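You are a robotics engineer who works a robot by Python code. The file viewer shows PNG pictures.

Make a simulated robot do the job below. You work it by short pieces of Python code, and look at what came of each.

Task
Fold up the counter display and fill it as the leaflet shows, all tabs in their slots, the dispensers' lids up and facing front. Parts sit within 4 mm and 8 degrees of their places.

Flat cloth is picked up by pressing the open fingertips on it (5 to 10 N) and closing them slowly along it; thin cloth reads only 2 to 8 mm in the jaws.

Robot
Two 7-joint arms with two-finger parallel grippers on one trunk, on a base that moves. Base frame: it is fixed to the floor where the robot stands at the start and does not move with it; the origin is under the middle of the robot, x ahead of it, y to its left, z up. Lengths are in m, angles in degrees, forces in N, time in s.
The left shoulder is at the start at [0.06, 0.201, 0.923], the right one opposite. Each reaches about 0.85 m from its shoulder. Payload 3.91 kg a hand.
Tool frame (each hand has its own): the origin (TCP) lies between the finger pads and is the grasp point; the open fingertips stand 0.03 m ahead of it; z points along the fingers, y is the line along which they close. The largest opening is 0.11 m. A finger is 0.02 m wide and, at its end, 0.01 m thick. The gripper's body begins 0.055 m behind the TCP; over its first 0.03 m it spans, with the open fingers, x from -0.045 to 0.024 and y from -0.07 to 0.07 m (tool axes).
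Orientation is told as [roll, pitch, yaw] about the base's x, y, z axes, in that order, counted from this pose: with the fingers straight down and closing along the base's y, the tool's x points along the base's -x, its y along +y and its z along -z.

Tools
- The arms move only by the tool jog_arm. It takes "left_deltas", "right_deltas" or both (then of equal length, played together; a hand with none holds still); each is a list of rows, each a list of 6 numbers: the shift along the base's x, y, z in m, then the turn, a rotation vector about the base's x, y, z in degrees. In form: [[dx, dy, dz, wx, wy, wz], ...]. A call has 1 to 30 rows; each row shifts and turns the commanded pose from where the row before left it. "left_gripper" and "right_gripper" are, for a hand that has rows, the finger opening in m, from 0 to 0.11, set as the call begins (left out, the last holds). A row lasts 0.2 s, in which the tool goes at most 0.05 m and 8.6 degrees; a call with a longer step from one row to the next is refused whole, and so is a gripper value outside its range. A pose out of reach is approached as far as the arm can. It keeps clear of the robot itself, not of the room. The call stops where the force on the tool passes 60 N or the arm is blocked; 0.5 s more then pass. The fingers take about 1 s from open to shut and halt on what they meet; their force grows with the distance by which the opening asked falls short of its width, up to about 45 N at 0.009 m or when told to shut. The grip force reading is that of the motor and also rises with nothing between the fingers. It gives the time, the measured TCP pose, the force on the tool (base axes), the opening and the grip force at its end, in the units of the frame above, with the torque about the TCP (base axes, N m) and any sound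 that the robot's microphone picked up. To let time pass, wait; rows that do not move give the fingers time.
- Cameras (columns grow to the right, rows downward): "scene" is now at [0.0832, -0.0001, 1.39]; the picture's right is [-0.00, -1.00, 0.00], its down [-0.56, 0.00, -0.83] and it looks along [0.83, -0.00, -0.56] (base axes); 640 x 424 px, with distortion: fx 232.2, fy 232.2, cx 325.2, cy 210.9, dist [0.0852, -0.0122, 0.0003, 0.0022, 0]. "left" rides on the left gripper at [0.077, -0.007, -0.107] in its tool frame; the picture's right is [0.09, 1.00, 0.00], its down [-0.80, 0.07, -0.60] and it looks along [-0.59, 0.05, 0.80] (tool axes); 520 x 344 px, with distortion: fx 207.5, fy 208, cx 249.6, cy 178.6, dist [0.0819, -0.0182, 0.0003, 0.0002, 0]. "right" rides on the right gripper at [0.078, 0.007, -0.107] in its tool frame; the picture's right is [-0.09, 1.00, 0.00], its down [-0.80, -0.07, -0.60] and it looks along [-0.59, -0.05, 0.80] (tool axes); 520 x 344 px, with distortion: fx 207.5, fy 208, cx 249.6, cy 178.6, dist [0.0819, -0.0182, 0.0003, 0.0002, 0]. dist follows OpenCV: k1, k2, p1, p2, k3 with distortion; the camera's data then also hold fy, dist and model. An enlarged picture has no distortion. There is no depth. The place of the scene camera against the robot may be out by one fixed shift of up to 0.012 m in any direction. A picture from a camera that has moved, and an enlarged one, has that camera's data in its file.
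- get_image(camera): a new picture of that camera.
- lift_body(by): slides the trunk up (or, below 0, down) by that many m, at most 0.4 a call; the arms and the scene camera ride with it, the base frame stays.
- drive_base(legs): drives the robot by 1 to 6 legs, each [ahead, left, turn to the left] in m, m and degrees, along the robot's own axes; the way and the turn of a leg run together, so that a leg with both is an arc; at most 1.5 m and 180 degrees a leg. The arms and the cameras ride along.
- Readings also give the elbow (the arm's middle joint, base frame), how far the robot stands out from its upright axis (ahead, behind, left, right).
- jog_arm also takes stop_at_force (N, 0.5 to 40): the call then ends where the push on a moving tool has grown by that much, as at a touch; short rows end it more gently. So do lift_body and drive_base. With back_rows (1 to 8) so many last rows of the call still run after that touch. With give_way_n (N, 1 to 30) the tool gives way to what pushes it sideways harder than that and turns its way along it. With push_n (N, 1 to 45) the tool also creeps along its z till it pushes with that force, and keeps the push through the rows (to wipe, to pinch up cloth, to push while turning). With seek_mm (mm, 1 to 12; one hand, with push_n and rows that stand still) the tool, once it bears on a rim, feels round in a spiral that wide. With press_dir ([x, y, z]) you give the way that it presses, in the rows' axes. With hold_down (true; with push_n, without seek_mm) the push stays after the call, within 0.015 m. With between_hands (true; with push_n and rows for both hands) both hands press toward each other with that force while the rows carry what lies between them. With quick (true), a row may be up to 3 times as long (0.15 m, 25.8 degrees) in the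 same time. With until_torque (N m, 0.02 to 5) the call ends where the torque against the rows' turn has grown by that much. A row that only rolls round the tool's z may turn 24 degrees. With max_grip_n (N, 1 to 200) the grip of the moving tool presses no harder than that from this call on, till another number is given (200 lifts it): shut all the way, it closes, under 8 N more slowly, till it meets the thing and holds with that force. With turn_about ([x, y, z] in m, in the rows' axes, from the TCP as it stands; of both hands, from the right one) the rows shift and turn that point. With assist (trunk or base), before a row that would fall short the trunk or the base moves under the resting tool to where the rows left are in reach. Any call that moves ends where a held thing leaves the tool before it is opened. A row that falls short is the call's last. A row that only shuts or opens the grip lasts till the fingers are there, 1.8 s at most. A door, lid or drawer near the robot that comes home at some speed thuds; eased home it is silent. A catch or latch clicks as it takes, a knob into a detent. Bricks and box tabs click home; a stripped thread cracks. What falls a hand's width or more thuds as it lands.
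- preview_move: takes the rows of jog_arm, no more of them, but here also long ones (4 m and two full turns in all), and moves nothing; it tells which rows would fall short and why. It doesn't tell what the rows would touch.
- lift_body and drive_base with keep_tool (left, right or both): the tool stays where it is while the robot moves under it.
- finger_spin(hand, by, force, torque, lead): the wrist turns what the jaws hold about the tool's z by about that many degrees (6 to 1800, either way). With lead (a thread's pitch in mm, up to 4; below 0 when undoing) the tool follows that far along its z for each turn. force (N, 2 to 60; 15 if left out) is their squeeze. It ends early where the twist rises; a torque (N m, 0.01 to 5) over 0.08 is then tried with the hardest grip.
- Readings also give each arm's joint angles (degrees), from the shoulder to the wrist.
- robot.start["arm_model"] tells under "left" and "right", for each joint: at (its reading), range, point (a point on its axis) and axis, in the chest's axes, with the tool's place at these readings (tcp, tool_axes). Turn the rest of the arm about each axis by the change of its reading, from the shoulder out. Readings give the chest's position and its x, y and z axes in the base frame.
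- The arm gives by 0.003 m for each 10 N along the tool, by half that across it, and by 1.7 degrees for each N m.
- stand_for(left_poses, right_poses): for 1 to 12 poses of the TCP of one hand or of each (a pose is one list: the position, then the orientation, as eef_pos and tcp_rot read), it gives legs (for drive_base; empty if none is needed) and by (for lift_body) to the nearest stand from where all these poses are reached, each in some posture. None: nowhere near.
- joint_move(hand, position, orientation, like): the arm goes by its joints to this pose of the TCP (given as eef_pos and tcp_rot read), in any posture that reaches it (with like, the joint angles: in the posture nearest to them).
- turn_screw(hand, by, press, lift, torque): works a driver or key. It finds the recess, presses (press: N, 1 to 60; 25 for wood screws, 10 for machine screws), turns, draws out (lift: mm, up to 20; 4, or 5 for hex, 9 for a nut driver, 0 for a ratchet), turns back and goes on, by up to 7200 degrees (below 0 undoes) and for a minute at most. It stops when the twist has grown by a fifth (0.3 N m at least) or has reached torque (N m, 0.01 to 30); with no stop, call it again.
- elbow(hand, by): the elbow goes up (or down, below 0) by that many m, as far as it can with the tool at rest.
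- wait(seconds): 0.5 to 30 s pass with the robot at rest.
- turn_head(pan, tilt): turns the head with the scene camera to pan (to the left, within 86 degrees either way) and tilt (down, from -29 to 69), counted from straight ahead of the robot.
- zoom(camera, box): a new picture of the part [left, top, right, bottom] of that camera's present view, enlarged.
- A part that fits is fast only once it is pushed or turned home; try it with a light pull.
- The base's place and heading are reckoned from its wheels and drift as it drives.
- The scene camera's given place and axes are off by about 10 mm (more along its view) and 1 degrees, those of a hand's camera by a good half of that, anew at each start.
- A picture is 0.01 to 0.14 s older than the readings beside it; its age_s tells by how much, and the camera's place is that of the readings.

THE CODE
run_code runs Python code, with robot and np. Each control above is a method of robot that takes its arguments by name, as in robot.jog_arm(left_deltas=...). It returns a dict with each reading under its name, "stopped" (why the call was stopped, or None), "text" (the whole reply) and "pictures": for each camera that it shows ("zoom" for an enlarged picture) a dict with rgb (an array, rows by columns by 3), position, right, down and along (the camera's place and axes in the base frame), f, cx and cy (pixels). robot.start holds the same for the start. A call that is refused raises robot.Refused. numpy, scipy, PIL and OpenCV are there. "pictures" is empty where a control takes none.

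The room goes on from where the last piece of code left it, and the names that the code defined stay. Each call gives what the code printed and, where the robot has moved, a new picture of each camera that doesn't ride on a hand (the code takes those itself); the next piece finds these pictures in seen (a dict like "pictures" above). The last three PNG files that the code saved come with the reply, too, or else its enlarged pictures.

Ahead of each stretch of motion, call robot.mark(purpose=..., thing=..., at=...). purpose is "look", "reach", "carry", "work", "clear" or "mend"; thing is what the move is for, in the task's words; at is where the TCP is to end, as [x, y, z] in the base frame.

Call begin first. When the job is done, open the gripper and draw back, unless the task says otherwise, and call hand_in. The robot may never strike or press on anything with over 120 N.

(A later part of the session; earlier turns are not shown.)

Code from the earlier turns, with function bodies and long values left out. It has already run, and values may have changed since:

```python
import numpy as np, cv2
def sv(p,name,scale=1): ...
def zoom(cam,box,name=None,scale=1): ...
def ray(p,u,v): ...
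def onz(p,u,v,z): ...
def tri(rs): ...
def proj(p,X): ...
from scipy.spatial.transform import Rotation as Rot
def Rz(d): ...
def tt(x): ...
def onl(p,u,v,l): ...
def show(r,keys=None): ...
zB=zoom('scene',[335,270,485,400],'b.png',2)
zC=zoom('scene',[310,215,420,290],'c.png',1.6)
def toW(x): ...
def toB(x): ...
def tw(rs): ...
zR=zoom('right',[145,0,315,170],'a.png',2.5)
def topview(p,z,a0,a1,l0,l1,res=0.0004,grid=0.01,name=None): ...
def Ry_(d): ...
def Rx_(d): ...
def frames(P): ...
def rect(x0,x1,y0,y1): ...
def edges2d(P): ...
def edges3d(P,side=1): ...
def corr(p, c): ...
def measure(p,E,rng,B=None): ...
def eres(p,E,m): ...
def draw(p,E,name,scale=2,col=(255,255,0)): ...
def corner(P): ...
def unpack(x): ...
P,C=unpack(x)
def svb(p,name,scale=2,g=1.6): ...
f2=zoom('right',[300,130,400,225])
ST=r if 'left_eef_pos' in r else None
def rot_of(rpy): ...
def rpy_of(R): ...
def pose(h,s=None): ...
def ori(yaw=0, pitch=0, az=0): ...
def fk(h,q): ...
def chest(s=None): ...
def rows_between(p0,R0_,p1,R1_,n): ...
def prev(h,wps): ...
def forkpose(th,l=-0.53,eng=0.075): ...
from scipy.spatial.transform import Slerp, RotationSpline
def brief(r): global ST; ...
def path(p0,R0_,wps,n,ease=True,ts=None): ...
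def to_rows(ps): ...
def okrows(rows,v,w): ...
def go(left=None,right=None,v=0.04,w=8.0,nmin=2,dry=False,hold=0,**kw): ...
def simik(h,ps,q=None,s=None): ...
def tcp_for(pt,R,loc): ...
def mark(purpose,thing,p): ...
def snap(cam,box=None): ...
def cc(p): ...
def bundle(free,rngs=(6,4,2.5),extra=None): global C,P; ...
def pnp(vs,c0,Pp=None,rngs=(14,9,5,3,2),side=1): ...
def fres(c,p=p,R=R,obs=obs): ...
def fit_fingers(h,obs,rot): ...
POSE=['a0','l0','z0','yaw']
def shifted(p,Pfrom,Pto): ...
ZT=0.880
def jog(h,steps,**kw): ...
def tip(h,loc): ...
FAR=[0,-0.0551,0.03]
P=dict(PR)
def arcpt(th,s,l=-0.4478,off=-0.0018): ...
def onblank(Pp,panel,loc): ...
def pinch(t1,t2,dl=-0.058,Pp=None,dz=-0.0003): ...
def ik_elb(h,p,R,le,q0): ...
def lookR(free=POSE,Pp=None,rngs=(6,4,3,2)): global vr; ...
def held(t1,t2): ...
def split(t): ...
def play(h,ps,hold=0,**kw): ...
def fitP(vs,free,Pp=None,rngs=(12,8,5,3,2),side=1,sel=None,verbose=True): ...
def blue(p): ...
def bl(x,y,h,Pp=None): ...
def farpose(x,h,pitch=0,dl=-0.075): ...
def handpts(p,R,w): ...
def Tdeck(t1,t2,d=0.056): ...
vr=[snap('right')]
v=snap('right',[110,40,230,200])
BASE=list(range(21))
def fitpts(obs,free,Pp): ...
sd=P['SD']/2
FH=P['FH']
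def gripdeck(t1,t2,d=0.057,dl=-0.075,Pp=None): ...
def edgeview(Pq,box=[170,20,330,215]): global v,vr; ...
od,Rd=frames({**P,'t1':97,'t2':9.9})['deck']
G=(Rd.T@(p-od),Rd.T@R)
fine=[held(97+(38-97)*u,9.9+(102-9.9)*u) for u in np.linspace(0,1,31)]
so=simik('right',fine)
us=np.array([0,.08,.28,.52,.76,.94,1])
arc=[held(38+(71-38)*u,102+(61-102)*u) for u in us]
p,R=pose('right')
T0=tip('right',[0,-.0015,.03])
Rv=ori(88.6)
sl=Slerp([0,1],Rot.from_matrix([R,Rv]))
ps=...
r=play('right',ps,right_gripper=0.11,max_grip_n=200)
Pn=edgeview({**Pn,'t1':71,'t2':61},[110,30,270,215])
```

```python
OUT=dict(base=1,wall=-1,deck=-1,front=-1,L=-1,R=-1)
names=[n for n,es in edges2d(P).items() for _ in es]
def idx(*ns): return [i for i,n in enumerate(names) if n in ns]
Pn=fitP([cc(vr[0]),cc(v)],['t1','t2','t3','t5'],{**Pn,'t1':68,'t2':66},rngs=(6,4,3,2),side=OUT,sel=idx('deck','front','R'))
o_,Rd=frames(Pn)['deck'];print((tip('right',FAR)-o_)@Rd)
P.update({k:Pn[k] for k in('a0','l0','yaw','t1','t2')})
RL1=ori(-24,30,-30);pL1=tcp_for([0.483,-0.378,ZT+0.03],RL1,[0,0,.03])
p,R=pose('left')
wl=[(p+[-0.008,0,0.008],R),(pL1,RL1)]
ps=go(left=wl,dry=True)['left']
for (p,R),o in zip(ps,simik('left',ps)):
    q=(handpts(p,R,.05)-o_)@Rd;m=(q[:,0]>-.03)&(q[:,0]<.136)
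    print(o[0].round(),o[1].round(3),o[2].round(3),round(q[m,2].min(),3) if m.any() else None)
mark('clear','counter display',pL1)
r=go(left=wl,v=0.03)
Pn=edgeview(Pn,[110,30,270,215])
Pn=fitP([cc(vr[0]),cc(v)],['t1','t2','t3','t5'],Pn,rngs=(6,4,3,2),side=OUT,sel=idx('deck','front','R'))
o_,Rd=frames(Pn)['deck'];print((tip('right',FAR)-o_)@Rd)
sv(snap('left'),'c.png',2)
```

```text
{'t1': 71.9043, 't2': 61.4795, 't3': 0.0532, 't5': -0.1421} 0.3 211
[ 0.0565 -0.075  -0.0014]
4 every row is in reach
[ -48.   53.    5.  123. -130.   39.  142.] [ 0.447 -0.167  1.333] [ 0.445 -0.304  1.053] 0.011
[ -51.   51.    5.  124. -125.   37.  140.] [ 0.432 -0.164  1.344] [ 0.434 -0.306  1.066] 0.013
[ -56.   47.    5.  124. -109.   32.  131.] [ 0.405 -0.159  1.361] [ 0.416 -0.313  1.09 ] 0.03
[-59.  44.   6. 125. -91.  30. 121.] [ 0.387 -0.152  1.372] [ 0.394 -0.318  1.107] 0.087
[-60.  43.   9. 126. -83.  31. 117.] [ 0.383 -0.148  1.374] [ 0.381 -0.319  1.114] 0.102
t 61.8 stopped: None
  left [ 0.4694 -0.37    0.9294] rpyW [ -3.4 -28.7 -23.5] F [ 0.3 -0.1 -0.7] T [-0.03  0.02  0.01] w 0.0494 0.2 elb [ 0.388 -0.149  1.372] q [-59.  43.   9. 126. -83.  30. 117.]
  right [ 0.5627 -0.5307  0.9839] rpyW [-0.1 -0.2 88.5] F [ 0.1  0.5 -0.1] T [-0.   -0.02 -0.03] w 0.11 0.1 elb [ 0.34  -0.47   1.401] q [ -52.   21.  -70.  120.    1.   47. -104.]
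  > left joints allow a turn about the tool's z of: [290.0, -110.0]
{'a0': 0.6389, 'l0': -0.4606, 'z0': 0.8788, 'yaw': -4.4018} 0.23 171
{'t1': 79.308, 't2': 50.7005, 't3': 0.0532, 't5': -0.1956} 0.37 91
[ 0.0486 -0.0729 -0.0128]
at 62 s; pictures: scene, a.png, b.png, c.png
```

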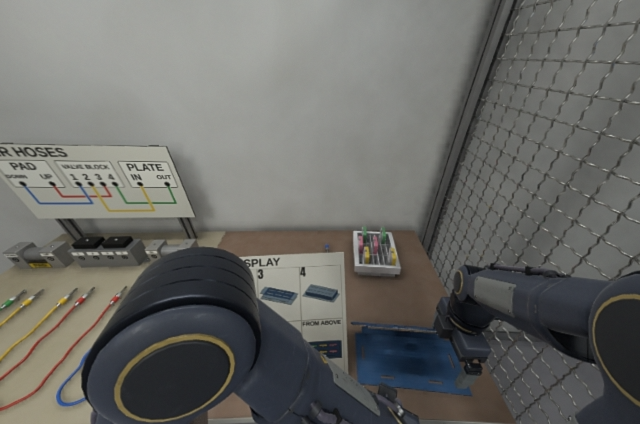

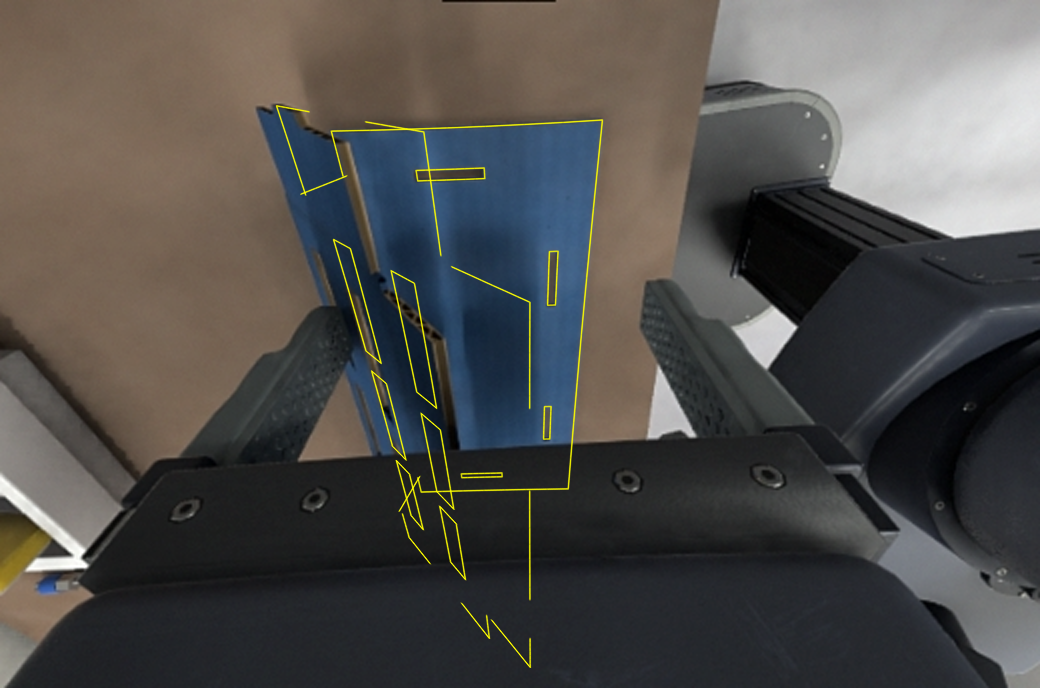

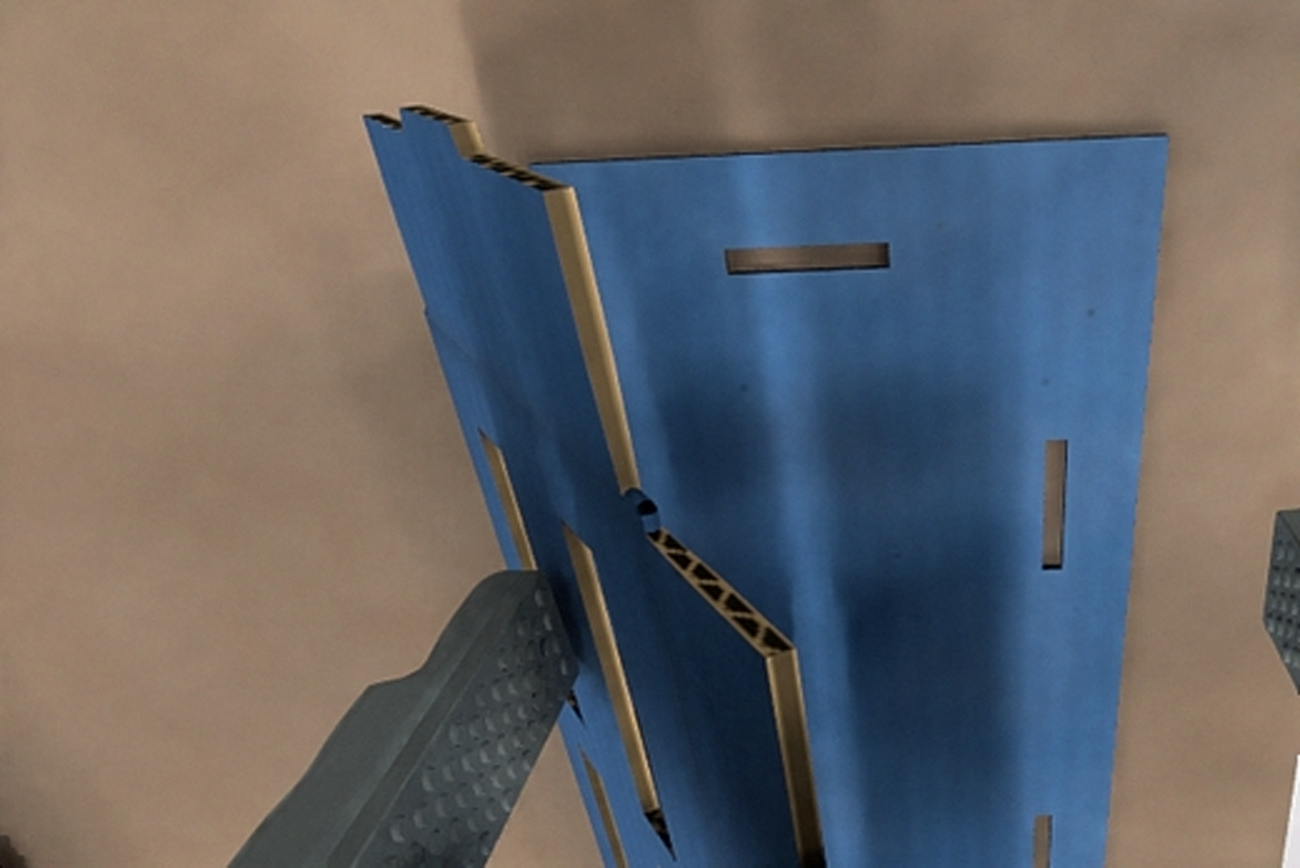

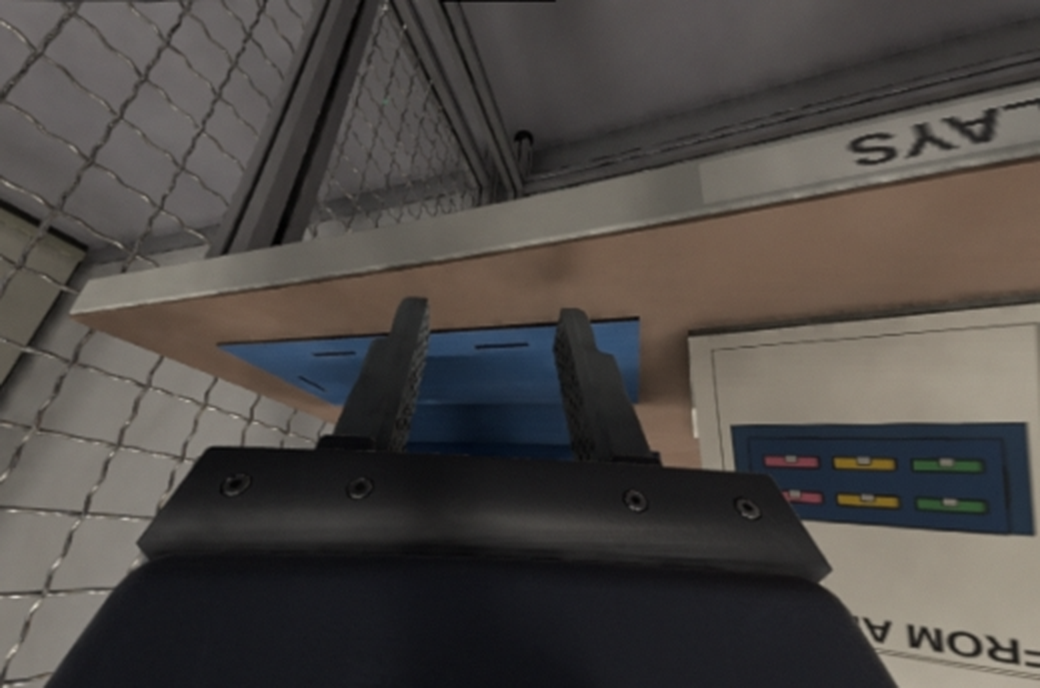

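```python
Pn=fitP([cc(vr[0]),cc(v)],['t1','t2','t3','t5'],{**Pn,'t1':68,'t2':55,'t3':0,'t5':0},rngs=(8,6,4,3,2),side=OUT,sel=idx('deck','front','R'))
o_,Rd=frames(Pn)['deck'];print([(tip('right',[x,-.055,.03])-o_)@Rd for x in(-.01,.01)])
draw(cc(v),edges3d(Pn,OUT),'a.png',2.5)
vl=[snap('left'),snap('left',[290,140,380,232])]
PL=fitP([cc(p) for p in vl],POSE,{**Pn,'a0':Pn['a0']+.003,'l0':Pn['l0']-.003,'z0':0.882},rngs=(8,6,4,3,2),sel=BASE)
draw(cc(vl[1]),edges3d(PL),'b.png')
x=toW(onz(cc(vl[0]),689/2,336/2,PL['z0']+0.002));print('leaflet corner',x,Rz(-PL['yaw'])@(x-[PL['a0'],PL['l0'],0]))
print('leaflet corner/top',tw([ray(corr(zR,C['right']),1039/2.5,91/2.5),ray(corr(zB,C['scene']),238/2,692/2)]),tw([ray(corr(f2,C['right']),525/2,215/2),ray(corr(zC,C['scene']),327/1.6,338/1.6)]))
print('foot',toW(onz(corr(zR,C['right']),1031/2.5,602/2.5,0.883)))
```

```text
{'t1': 63.0071, 't2': 61.7744, 't3': 0.4725, 't5': -0.1206} 0.26 203
[array([ 0.0572, -0.0629, -0.0025]), array([ 0.0565, -0.0829, -0.0033])]
{'a0': 0.6413, 'l0': -0.4654, 'z0': 0.8806, 'yaw': -4.3542} 0.25 73
leaflet corner [ 0.5498 -0.308   0.8826] [-0.1032  0.15    0.8826]
leaflet corner/top (array([ 0.5464, -0.3035,  0.8822]), array([0.0002, 0.0002])) (array([ 0.6881, -0.2956,  1.1535]), array([0.0018, 0.0018]))
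foot [ 0.7384 -0.2958  0.883 ]
at 62 s; pictures: a.png, b.png
```

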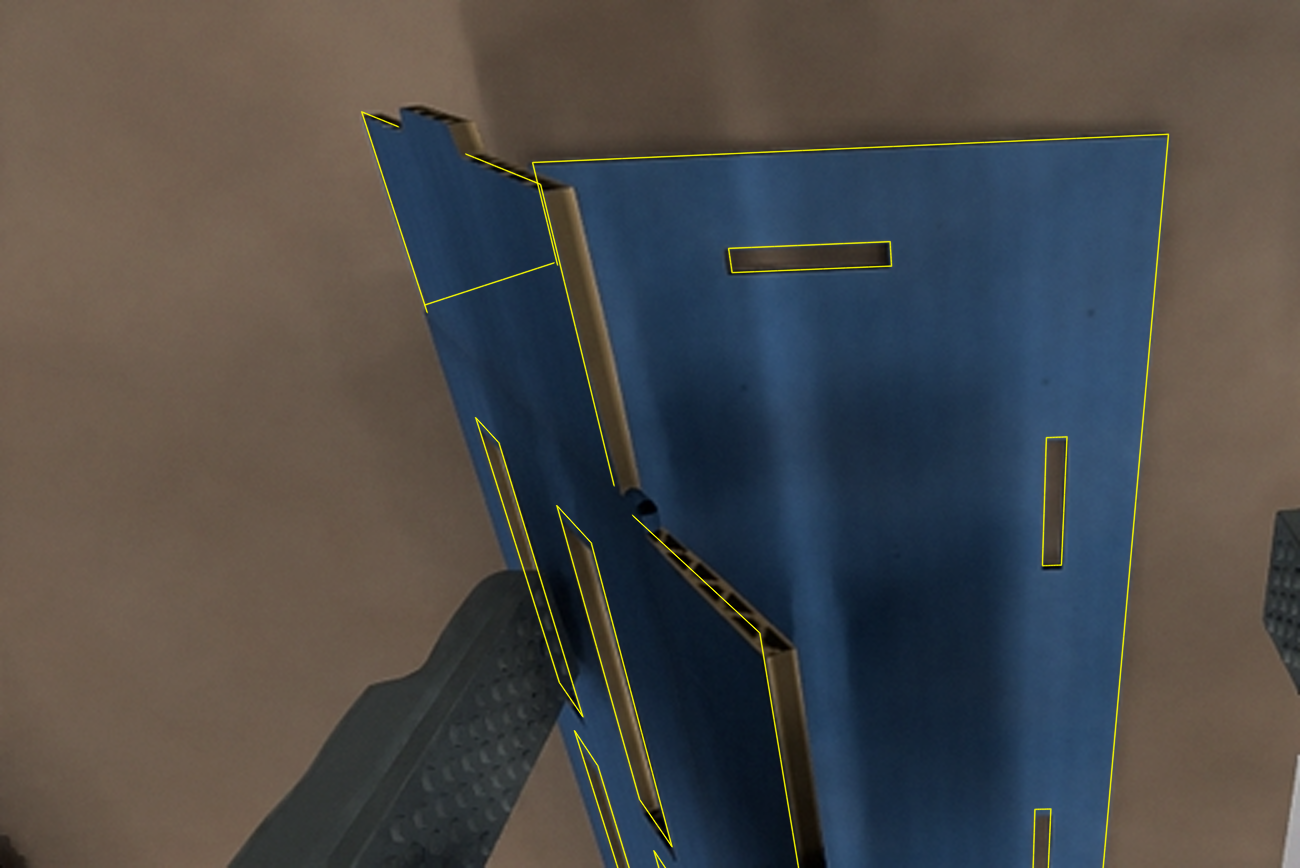

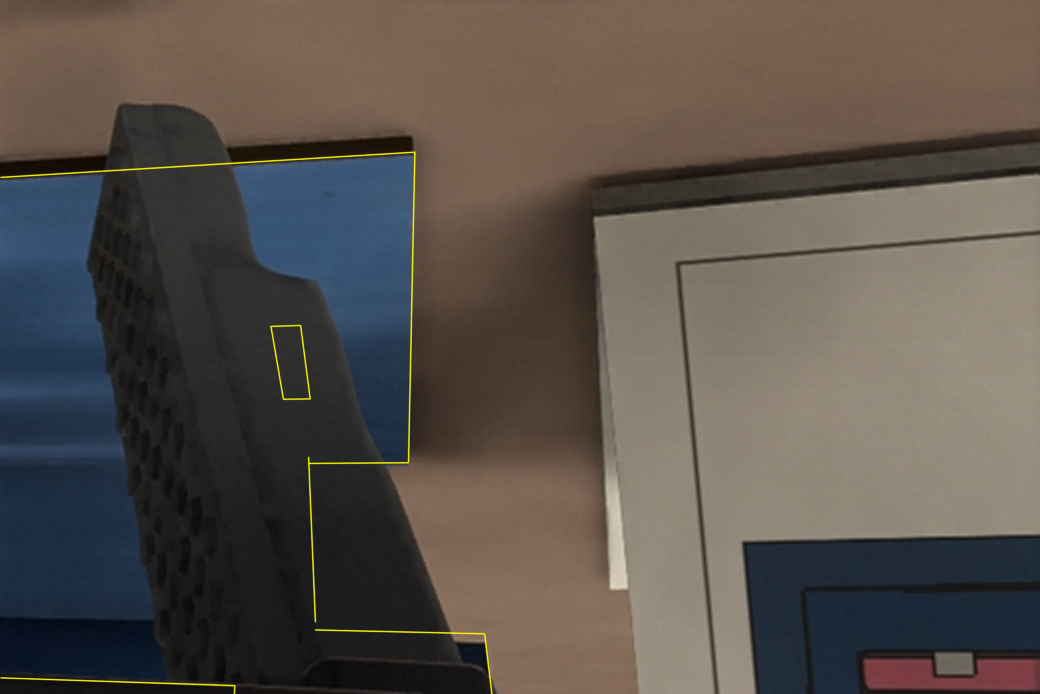

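```python
P.update({k:Pn[k] for k in('a0','l0','yaw','t1','t2')});P['z0']=0.883
def panel_clear(pts,Pp):
    F=frames(Pp);box=dict(deck=([0,-.11],[.1,.11]),front=([0,-.108],[.033,.108]),L=([-.046,0],[.046,.033]),R=([-.046,-.033],[.046,0]),wall=([0,-.11],[.032,.11]),base=([-.118,-.128],[0,.128]))
    out={}
    for n,(lo,hi) in box.items():
        o,R=F[n];q=(pts-o)@R;lo=np.r_[lo,-.0015];hi=np.r_[hi,.0015]
        out[n]=np.linalg.norm(np.maximum(np.maximum(lo-q,q-hi),0),axis=1).min()
    k=min(out,key=out.get);return k,round(float(out[k]),4)
LF0=np.array([0.5464,-0.3035,0.882]);LFu=np.array([0.6881,-0.2956,1.1535])-LF0;LFn=np.linalg.norm(LFu);LFu/=LFn;LFv=np.array([-.045,1,0]);LFv-=LFu*(LFv@LFu);LFv/=np.linalg.norm(LFv)
def leaf_clear(pts):
    q=(pts-LF0)@np.stack([LFu,LFv,np.cross(LFu,LFv)],1);lo=np.array([0,0,-.003]);hi=np.array([LFn,.42,.003])
    return round(float(np.linalg.norm(np.maximum(np.maximum(lo-q,q-hi),0),axis=1).min()),4)
def densehand(p,R,w):
    L=[]
    def box(x0,x1,y0,y1,z0,z1,s=.01):
        g=np.stack(np.meshgrid(*[np.linspace(a,b,max(2,int(abs(b-a)/s)+1)) for a,b in((x0,x1),(y0,y1),(z0,z1))]),-1).reshape(-1,3);L.append(g)
    for s in(1,-1):
        box(-.01,.01,s*w/2,s*(w/2+.01),.011,.03,.005);box(-.01,.01,s*w/2,s*(w/2+.015),-.035,.011,.005);box(-.013,.013,s*w/2,s*(w/2+.019),-.065,-.035)
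    box(-.024,.024,-.07,.07,-.105,-.055);box(-.047,-.02,-.022,.022,-.105,-.055);box(.055,.1,-.027,.027,-.135,-.09);box(-.038,.038,-.038,.038,-.16,-.105);box(-.045,.045,-.045,.045,-.245,-.16)
    return p+np.concatenate(L)@R.T
from scipy.spatial import cKDTree
def hh(a,b): return round(float(cKDTree(a).query(b)[0].min()),3)
n=15
ur=np.clip(np.array([0,.02,.08,.17,.28,.4,.52,.64,.75,.85,.93,.98,1,1,1,1]),0,1)
states=[{**P,'t1':63+(89-63)*u,'t2':62+(89-62)*u} for u in ur]
p,R=pose('right');Rend=ori(87)
sl=Slerp([0,1],Rot.from_matrix([R,Rend]))
Tp=[onblank(S,'deck',[.0567,-.073,-.0015])[0] for S in states];off=tip('right',FAR)-Tp[0];print(off)
psR=[(tcp_for(t+off,sl(u).as_matrix(),FAR),sl(u).as_matrix()) for t,u in zip(Tp,ur)]
RLc=ori(P['yaw']);
def clampL(h,Pp=None): 
    Pp=Pp or P;R=ori(Pp['yaw']);return tcp_for(bl(-0.004,0.058,h,Pp),R,[0,0,.03]),R
wl=[([0.462,-0.372,0.975],ori(-18,18,-30)),([0.485,-0.38,1.03],ori(-12,9,-30)),([0.575,-0.395,1.015],ori(-6,2,-30))]
psL=path(*pose('left'),wl,n)
for S,a,b,o in zip(states,psL,psR,simik('left',psL)):
    A_=densehand(*a,.06);print(panel_clear(A_,S),leaf_clear(A_),hh(A_,densehand(*b,.11)),o[0].round(),o[1].round(3))
print(simik('right',psR)[-1])
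```

```text
[ 0.0014 -0.     -0.0031]
('base', 0.0321) 0.0596 0.106 [-59.  44.   9. 126. -83.  30. 117.] [ 0.388 -0.151  1.371]
('base', 0.0336) 0.0605 0.104 [-58.  43.   9. 125. -82.  30. 115.] [ 0.389 -0.149  1.372]
('base', 0.0382) 0.0633 0.1 [-57.  43.  11. 125. -78.  31. 112.] [ 0.39  -0.144  1.373]
('base', 0.0457) 0.068 0.091 [-55.  42.  13. 123. -71.  33. 106.] [ 0.394 -0.135  1.374]
('base', 0.0562) 0.0744 0.081 [-52.  40.  17. 121. -63.  36.  98.] [ 0.401 -0.122  1.375]
('front', 0.0626) 0.0814 0.073 [-49.  39.  20. 119. -55.  40.  92.] [ 0.407 -0.11   1.375]
('front', 0.0473) 0.0889 0.066 [-46.  38.  23. 116. -48.  45.  86.] [ 0.412 -0.099  1.375]
('front', 0.0379) 0.0959 0.058 [-44.  37.  26. 111. -42.  51.  81.] [ 0.415 -0.089  1.374]
('front', 0.0515) 0.0986 0.039 [-42.  37.  28. 106. -38.  57.  77.] [ 0.421 -0.084  1.372]
('front', 0.0627) 0.0939 0.032 [-40.  39.  28. 103. -36.  60.  75.] [ 0.429 -0.087  1.367]
('front', 0.07) 0.0849 0.028 [-39.  41.  27.  99. -35.  62.  73.] [ 0.438 -0.092  1.362]
('front', 0.0741) 0.0737 0.025 [-38.  43.  27.  95. -34.  64.  71.] [ 0.449 -0.097  1.354]
('front', 0.074) 0.0633 0.022 [-37.  46.  26.  91. -34.  66.  69.] [ 0.461 -0.103  1.345]
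('deck', 0.0705) 0.0537 0.02 [-36.  48.  25.  88. -34.  67.  68.] [ 0.47  -0.109  1.336]
('deck', 0.0677) 0.0455 0.02 [-35.  49.  25.  86. -34.  68.  67.] [ 0.476 -0.112  1.331]
('deck', 0.0666) 0.043 0.021 [-35.  50.  25.  85. -34.  68.  67.] [ 0.478 -0.113  1.329]
(array([ -49.4477,   21.7826,  -68.6437,  129.4912,    1.6667,   36.2452,
       -105.0383]), array([ 0.3483, -0.469 ,  1.4002]), array([ 0.5236, -0.5262,  1.1486]), np.float64(1.8095187976796982e-16))
at 62 s; pictures: none, as the robot has not moved
```

```python
wl=[([0.462,-0.370,0.975],ori(-18,18,-30)),([0.485,-0.372,1.03],ori(-12,9,-30)),([0.585,-0.390,1.005],ori(-6,2,-30))]
psL=path(*pose('left'),wl,n)
mark('work','counter display deck',psR[-1][0])
r=robot.jog_arm(left_deltas=to_rows(psL),right_deltas=to_rows(psR),left_gripper=0.06);brief(r)
Pq={**P,'t1':89,'t2':89,'z0':0.88}
vr=[snap('right'),snap('right',[90,20,330,200])]
draw(cc(vr[1]),edges3d(Pq,OUT),'a.png',2.5)
vl=[snap('left')];draw(cc(vl[0]),edges3d({**PL,'t1':89,'t2':89},OUT),'b.png');
```

```text
t 65.2 stopped: None
  left [ 0.5843 -0.3921  1.0056] rpyW [-0.8 -1.7 -5.7] F [-0.8  0.1  0. ] T [ 0.02 -0.03  0.01] w 0.0595 0.0 elb [ 0.482 -0.112  1.328] q [-35.  50.  23.  85. -33.  67.  65.]
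  right [ 0.5238 -0.5262  0.9423] rpyW [-0.3  0.1 87.1] F [-0.1  0.1  4.6] T [ 0.04 -0.24 -0.01] w 0.11 0.1 elb [ 0.344 -0.474  1.4  ] q [ -50.   21.  -69.  130.    0.   36. -104.]
  > left joints allow a turn about the tool's z of: [260.0, -170.0]
  > right joints allow a turn about the tool's z of: [170.0, -90.0]
at 65 s; pictures: scene, a.png, b.png
```

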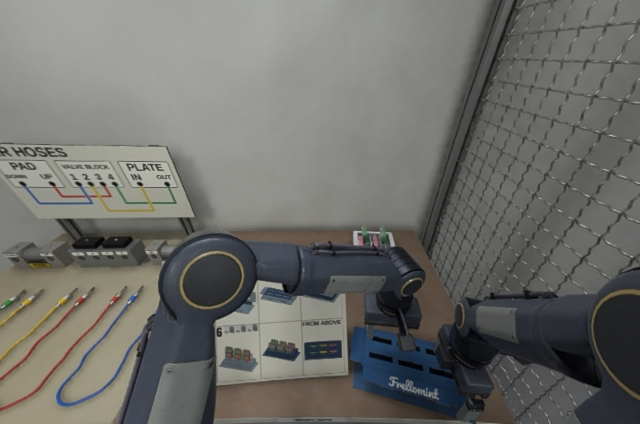

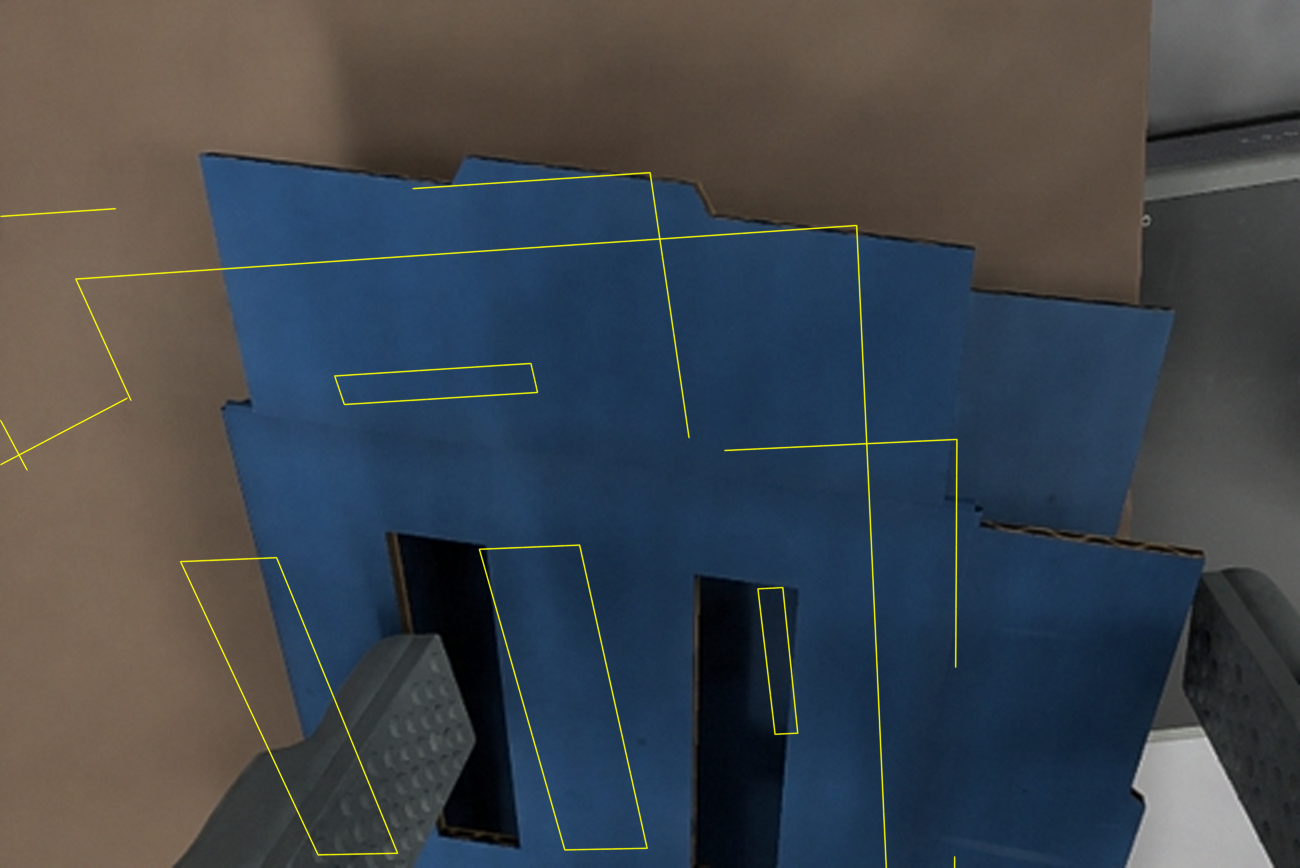

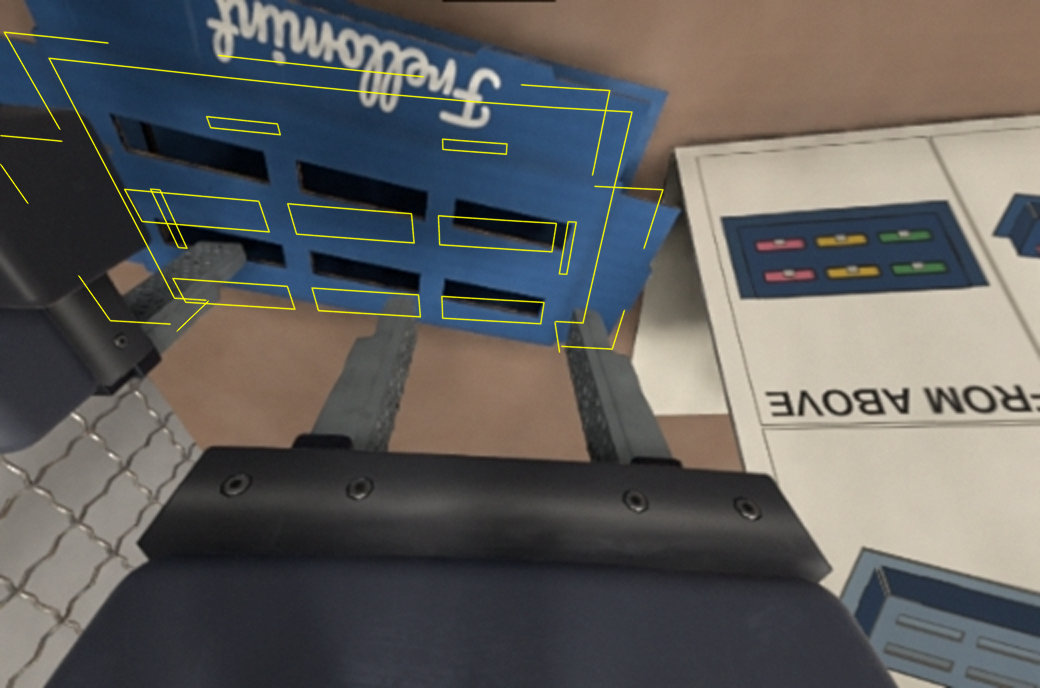

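```python
b2=P['BW']/2;h1,h2,hp,HD,HWd=[P[k] for k in('h1','h2','hp','HD','HWd')]
g=vr[1]
obs=[(g,2.5,'R',[-sd,-FH,-.0015],(200,155)),(g,2.5,'R',[sd,-FH,-.0015],(975,250)),(g,2.5,'base',[-P['BD'],-b2,.0015],(1173,313)),(g,2.5,'front',[FH,-.108,-.0015],(1204,559)),(g,2.5,'deck',[h1-HD/2,-hp-HWd/2,-.0015],(386,532)),(g,2.5,'deck',[h2-HD/2,-hp-HWd/2,-.0015],(696,575)),(g,2.5,'deck',[h1+HD/2,-hp+HWd/2,-.0015],(519,849))]
Q=fitpts(obs,POSE+['t1','t2'],{**Pq,'a0':0.62,'yaw':-12})
vr.append(snap('right',[200,20,340,130]))
Q=fitP([cc(p) for p in vr],POSE+['t1','t2','t3','t5'],Q,rngs=(3,2),side=OUT,sel=idx('deck','front','R')+[0,2])
o_,Rd=frames(Q)['deck'];print([(tip('right',[x,-.055,.03])-o_)@Rd for x in(-.01,.01)])
draw(cc(vr[1]),edges3d(Q,OUT),'a.png',2.5)
vl=[snap('left'),snap('left',[200,10,390,190])]
QL=fitP([cc(p) for p in vl],POSE+['t1','t2','t3','t4'],{**Q,'a0':Q['a0']+.002,'l0':Q['l0']-.004,'z0':.882},rngs=(8,6,4,3,2),side=OUT,sel=idx('deck','front','L')+[0,1])
draw(cc(vl[1]),edges3d(QL,OUT),'b.png',2.5)
s=snap('scene',[320,310,490,424]);svb(s,'c.png')
```

```text
{'a0': np.float64(0.6093), 'l0': np.float64(-0.463), 'z0': np.float64(0.8807), 'yaw': np.float64(-13.1446), 't1': np.float64(65.6273), 't2': np.float64(107.2735)} [-3.   1.   2.2  2.1  0.1 -0.7 -0.1  0.4  1.4 -0.9 -2.2 -0.3  2.  -3. ]
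{'a0': 0.609, 'l0': -0.4632, 'z0': 0.8812, 'yaw': -13.1318, 't1': 64.8076, 't2': 107.9428, 't3': 0.0907, 't5': 1.2095} 0.3 247
[array([ 0.03  , -0.0611, -0.0004]), array([ 0.0264, -0.0808, -0.0009])]
{'a0': 0.6124, 'l0': -0.4644, 'z0': 0.8782, 'yaw': -13.2086, 't1': 65.9901, 't2': 106.8579, 't3': -3.0499, 't4': -0.5721} 0.16 295
at 65 s; pictures: a.png, b.png, c.png
```

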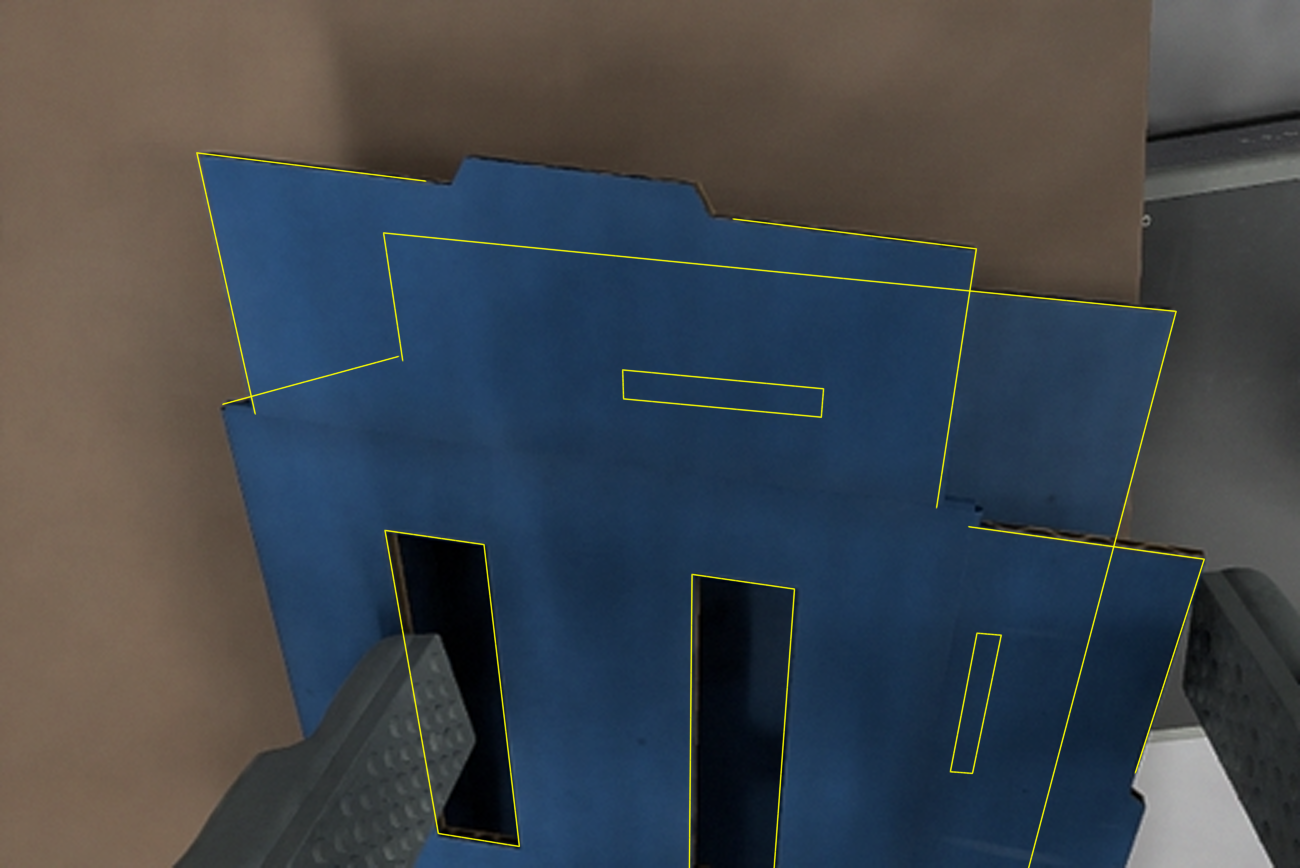

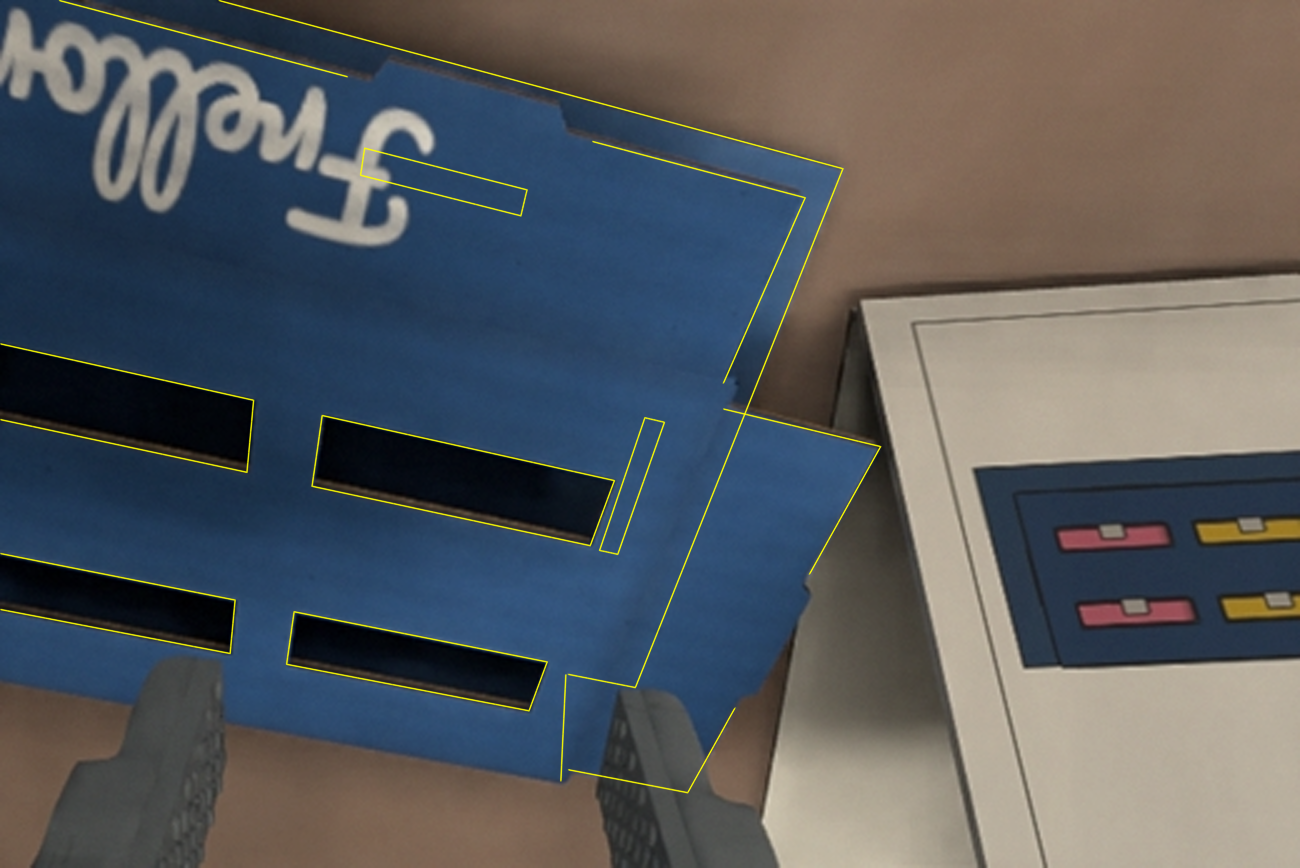

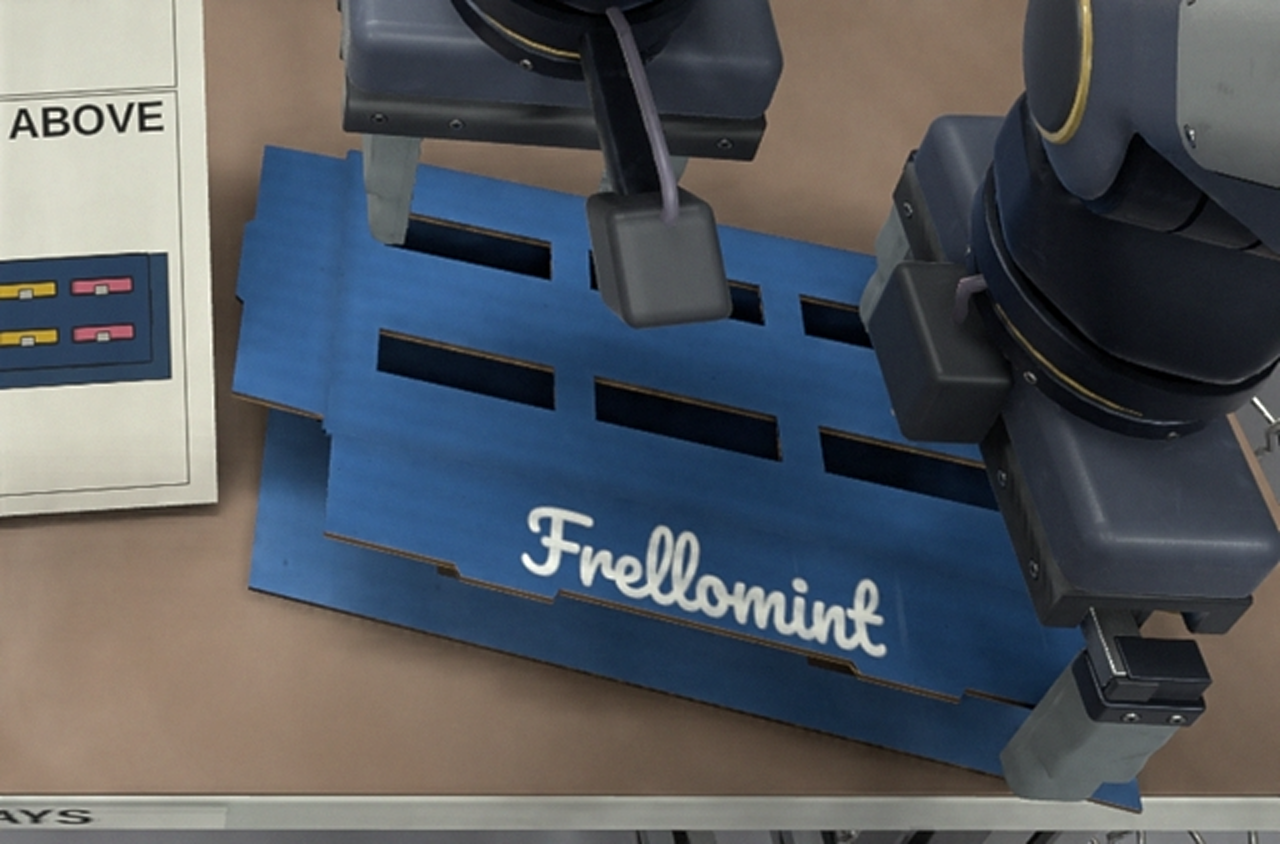

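```python
P.update({k:Q[k] for k in('a0','l0','yaw','t1','t2')})
def clampL(Pp,dz,d=0.008,y=0.0675):
    x,_=onblank({**Pp,'t2':180-Pp['t1']},'deck',[d,y,-.0015]);R=ori(Pp['yaw']);return tcp_for(x+[0,0,dz],R,[0,0,.03]),R
a=clampL(QL,0.0);A_=densehand(*a,.06);print(a[0],leaf_clear(A_),hh(A_,densehand(*pose('right'),.11)),simik('left',path(*pose('left'),[a],6))[-1][:2])
mark('reach','counter display back wall',a[0])
r=go(left=[clampL(QL,0.035),clampL(QL,0.008)],v=0.025)
def lookL(Pp,free=POSE+['t1','t2']):
    global vl
    vl=[snap('left'),snap('left',[130,0,420,200])]
    return fitP([cc(p) for p in vl],free,Pp,rngs=(8,6,4,3,2),side=OUT,sel=idx('deck','L'))
QL=lookL({**QL,'t3':0},POSE+['t2']);draw(cc(vl[0]),edges3d(QL,OUT),'a.png');print(clampL(QL,0)[0],pose('left')[0])
```

```text
[ 0.6327 -0.3998  0.9372] 0.0271 0.041 (array([-31.5643,  61.9606,  21.4688,  76.2094, -36.9865,  64.7205,
        53.7776]), array([ 0.5223, -0.1402,  1.2755]))
t 66.8 stopped: None
  left [ 0.6348 -0.3965  0.9446] rpyW [  0.3  -0.1 -13.3] F [ 0.1 -0.3 -0.5] T [-0.02  0.01  0.  ] w 0.0595 0.1 elb [ 0.524 -0.136  1.277] q [-31.  61.  22.  76. -37.  66.  54.]
  right [ 0.5242 -0.5265  0.9424] rpyW [-0.3  0.1 87.1] F [-0.4  1.4  4.1] T [ 0.04 -0.21  0.09] w 0.11 0.0 elb [ 0.343 -0.47   1.401] q [ -50.   21.  -68.  130.    0.   36. -104.]
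  > left joints allow a turn about the tool's z of: [240.0, -170.0]
{'a0': 0.6123, 'l0': -0.4661, 'z0': 0.8751, 'yaw': -13.2812, 't2': 106.4164} 0.29 328
[ 0.6326 -0.4016  0.9342] [ 0.6348 -0.3965  0.9446]
at 67 s; pictures: scene, a.png
```

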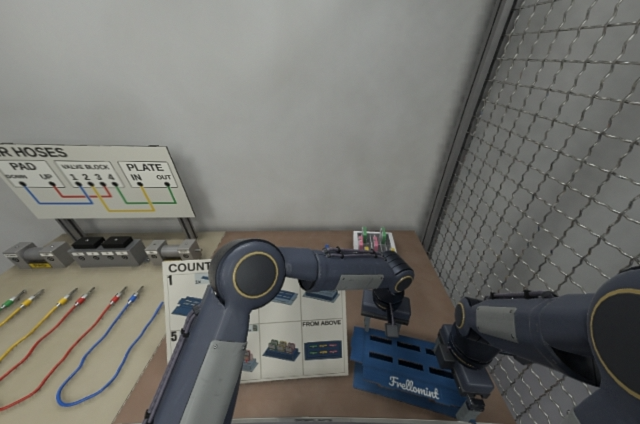

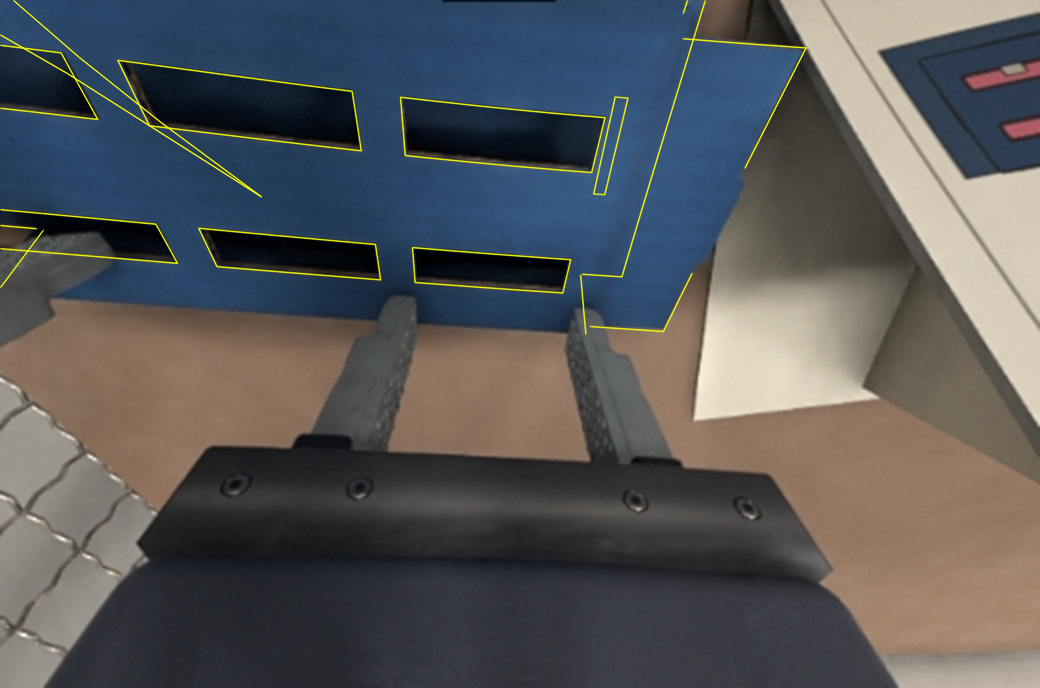

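```python
tgt=clampL(QL,0,d=0.0075,y=0.066)[0];dp=tgt-pose('left')[0];print(dp)
mark('work','counter display deck',tgt)
r=jog('left',[[dp[0]*.6,dp[1]*.6,-.003],[dp[0]*.4,dp[1]*.4,-.003],[0,0,-.003],[0,0,dp[2]+.009-.001]])
for _ in range(3):
    Fz=r['left_force'][2]
    if Fz<5: r=jog('left',[[0,0,-max(0.0012,(7-Fz)*.0003)]])
def lookRd(Pp):
    global vr
    vr=[snap('right'),snap('right',[90,20,330,200]),snap('right',[200,20,340,130])]
    return fitP([cc(p) for p in vr],POSE+['t1','t2','t3','t5'],Pp,rngs=(8,6,4,3,2),side=OUT,sel=idx('deck','front','R')+[0,2])
Q=lookRd({**Q,'t2':113});draw(cc(vr[1]),edges3d(Q,OUT),'b.png',2.5)
QL=lookL({**QL,'t1':Q['t1'],'t2':Q['t2']},POSE+['t2']);draw(cc(vl[1]),edges3d(QL,OUT),'a.png');
```

```text
[-0.002  -0.0067 -0.0104]
t 68.0 stopped: None
  left [ 0.6334 -0.4049  0.937 ] rpyW [ -0.1  -0.5 -13. ] F [2.4 0.2 7.7] T [-0.06 -0.07 -0.03] w 0.0596 0.0 elb [ 0.518 -0.139  1.273] q [-32.  62.  22.  76. -38.  65.  55.]
  right [ 0.5243 -0.5258  0.9415] rpyW [ 0.1  0.3 86.9] F [ 0.1  0.3 -0.1] T [ 0.01  0.   -0.01] w 0.11 0.0 elb [ 0.348 -0.471  1.398] q [ -49.   21.  -68.  130.    1.   36. -104.]
  > left joints allow a turn about the tool's z of: [240.0, -170.0]
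{'a0': 0.6057, 'l0': -0.4604, 'z0': 0.8826, 'yaw': -13.3492, 't1': 51.0449, 't2': 126.852, 't3': -0.9203, 't5': 1.2818} 0.29 96
{'a0': 0.6146, 'l0': -0.4678, 'z0': 0.8693, 'yaw': -13.5245, 't2': 122.9331} 0.25 30
at 68 s; pictures: scene, b.png, a.png
```

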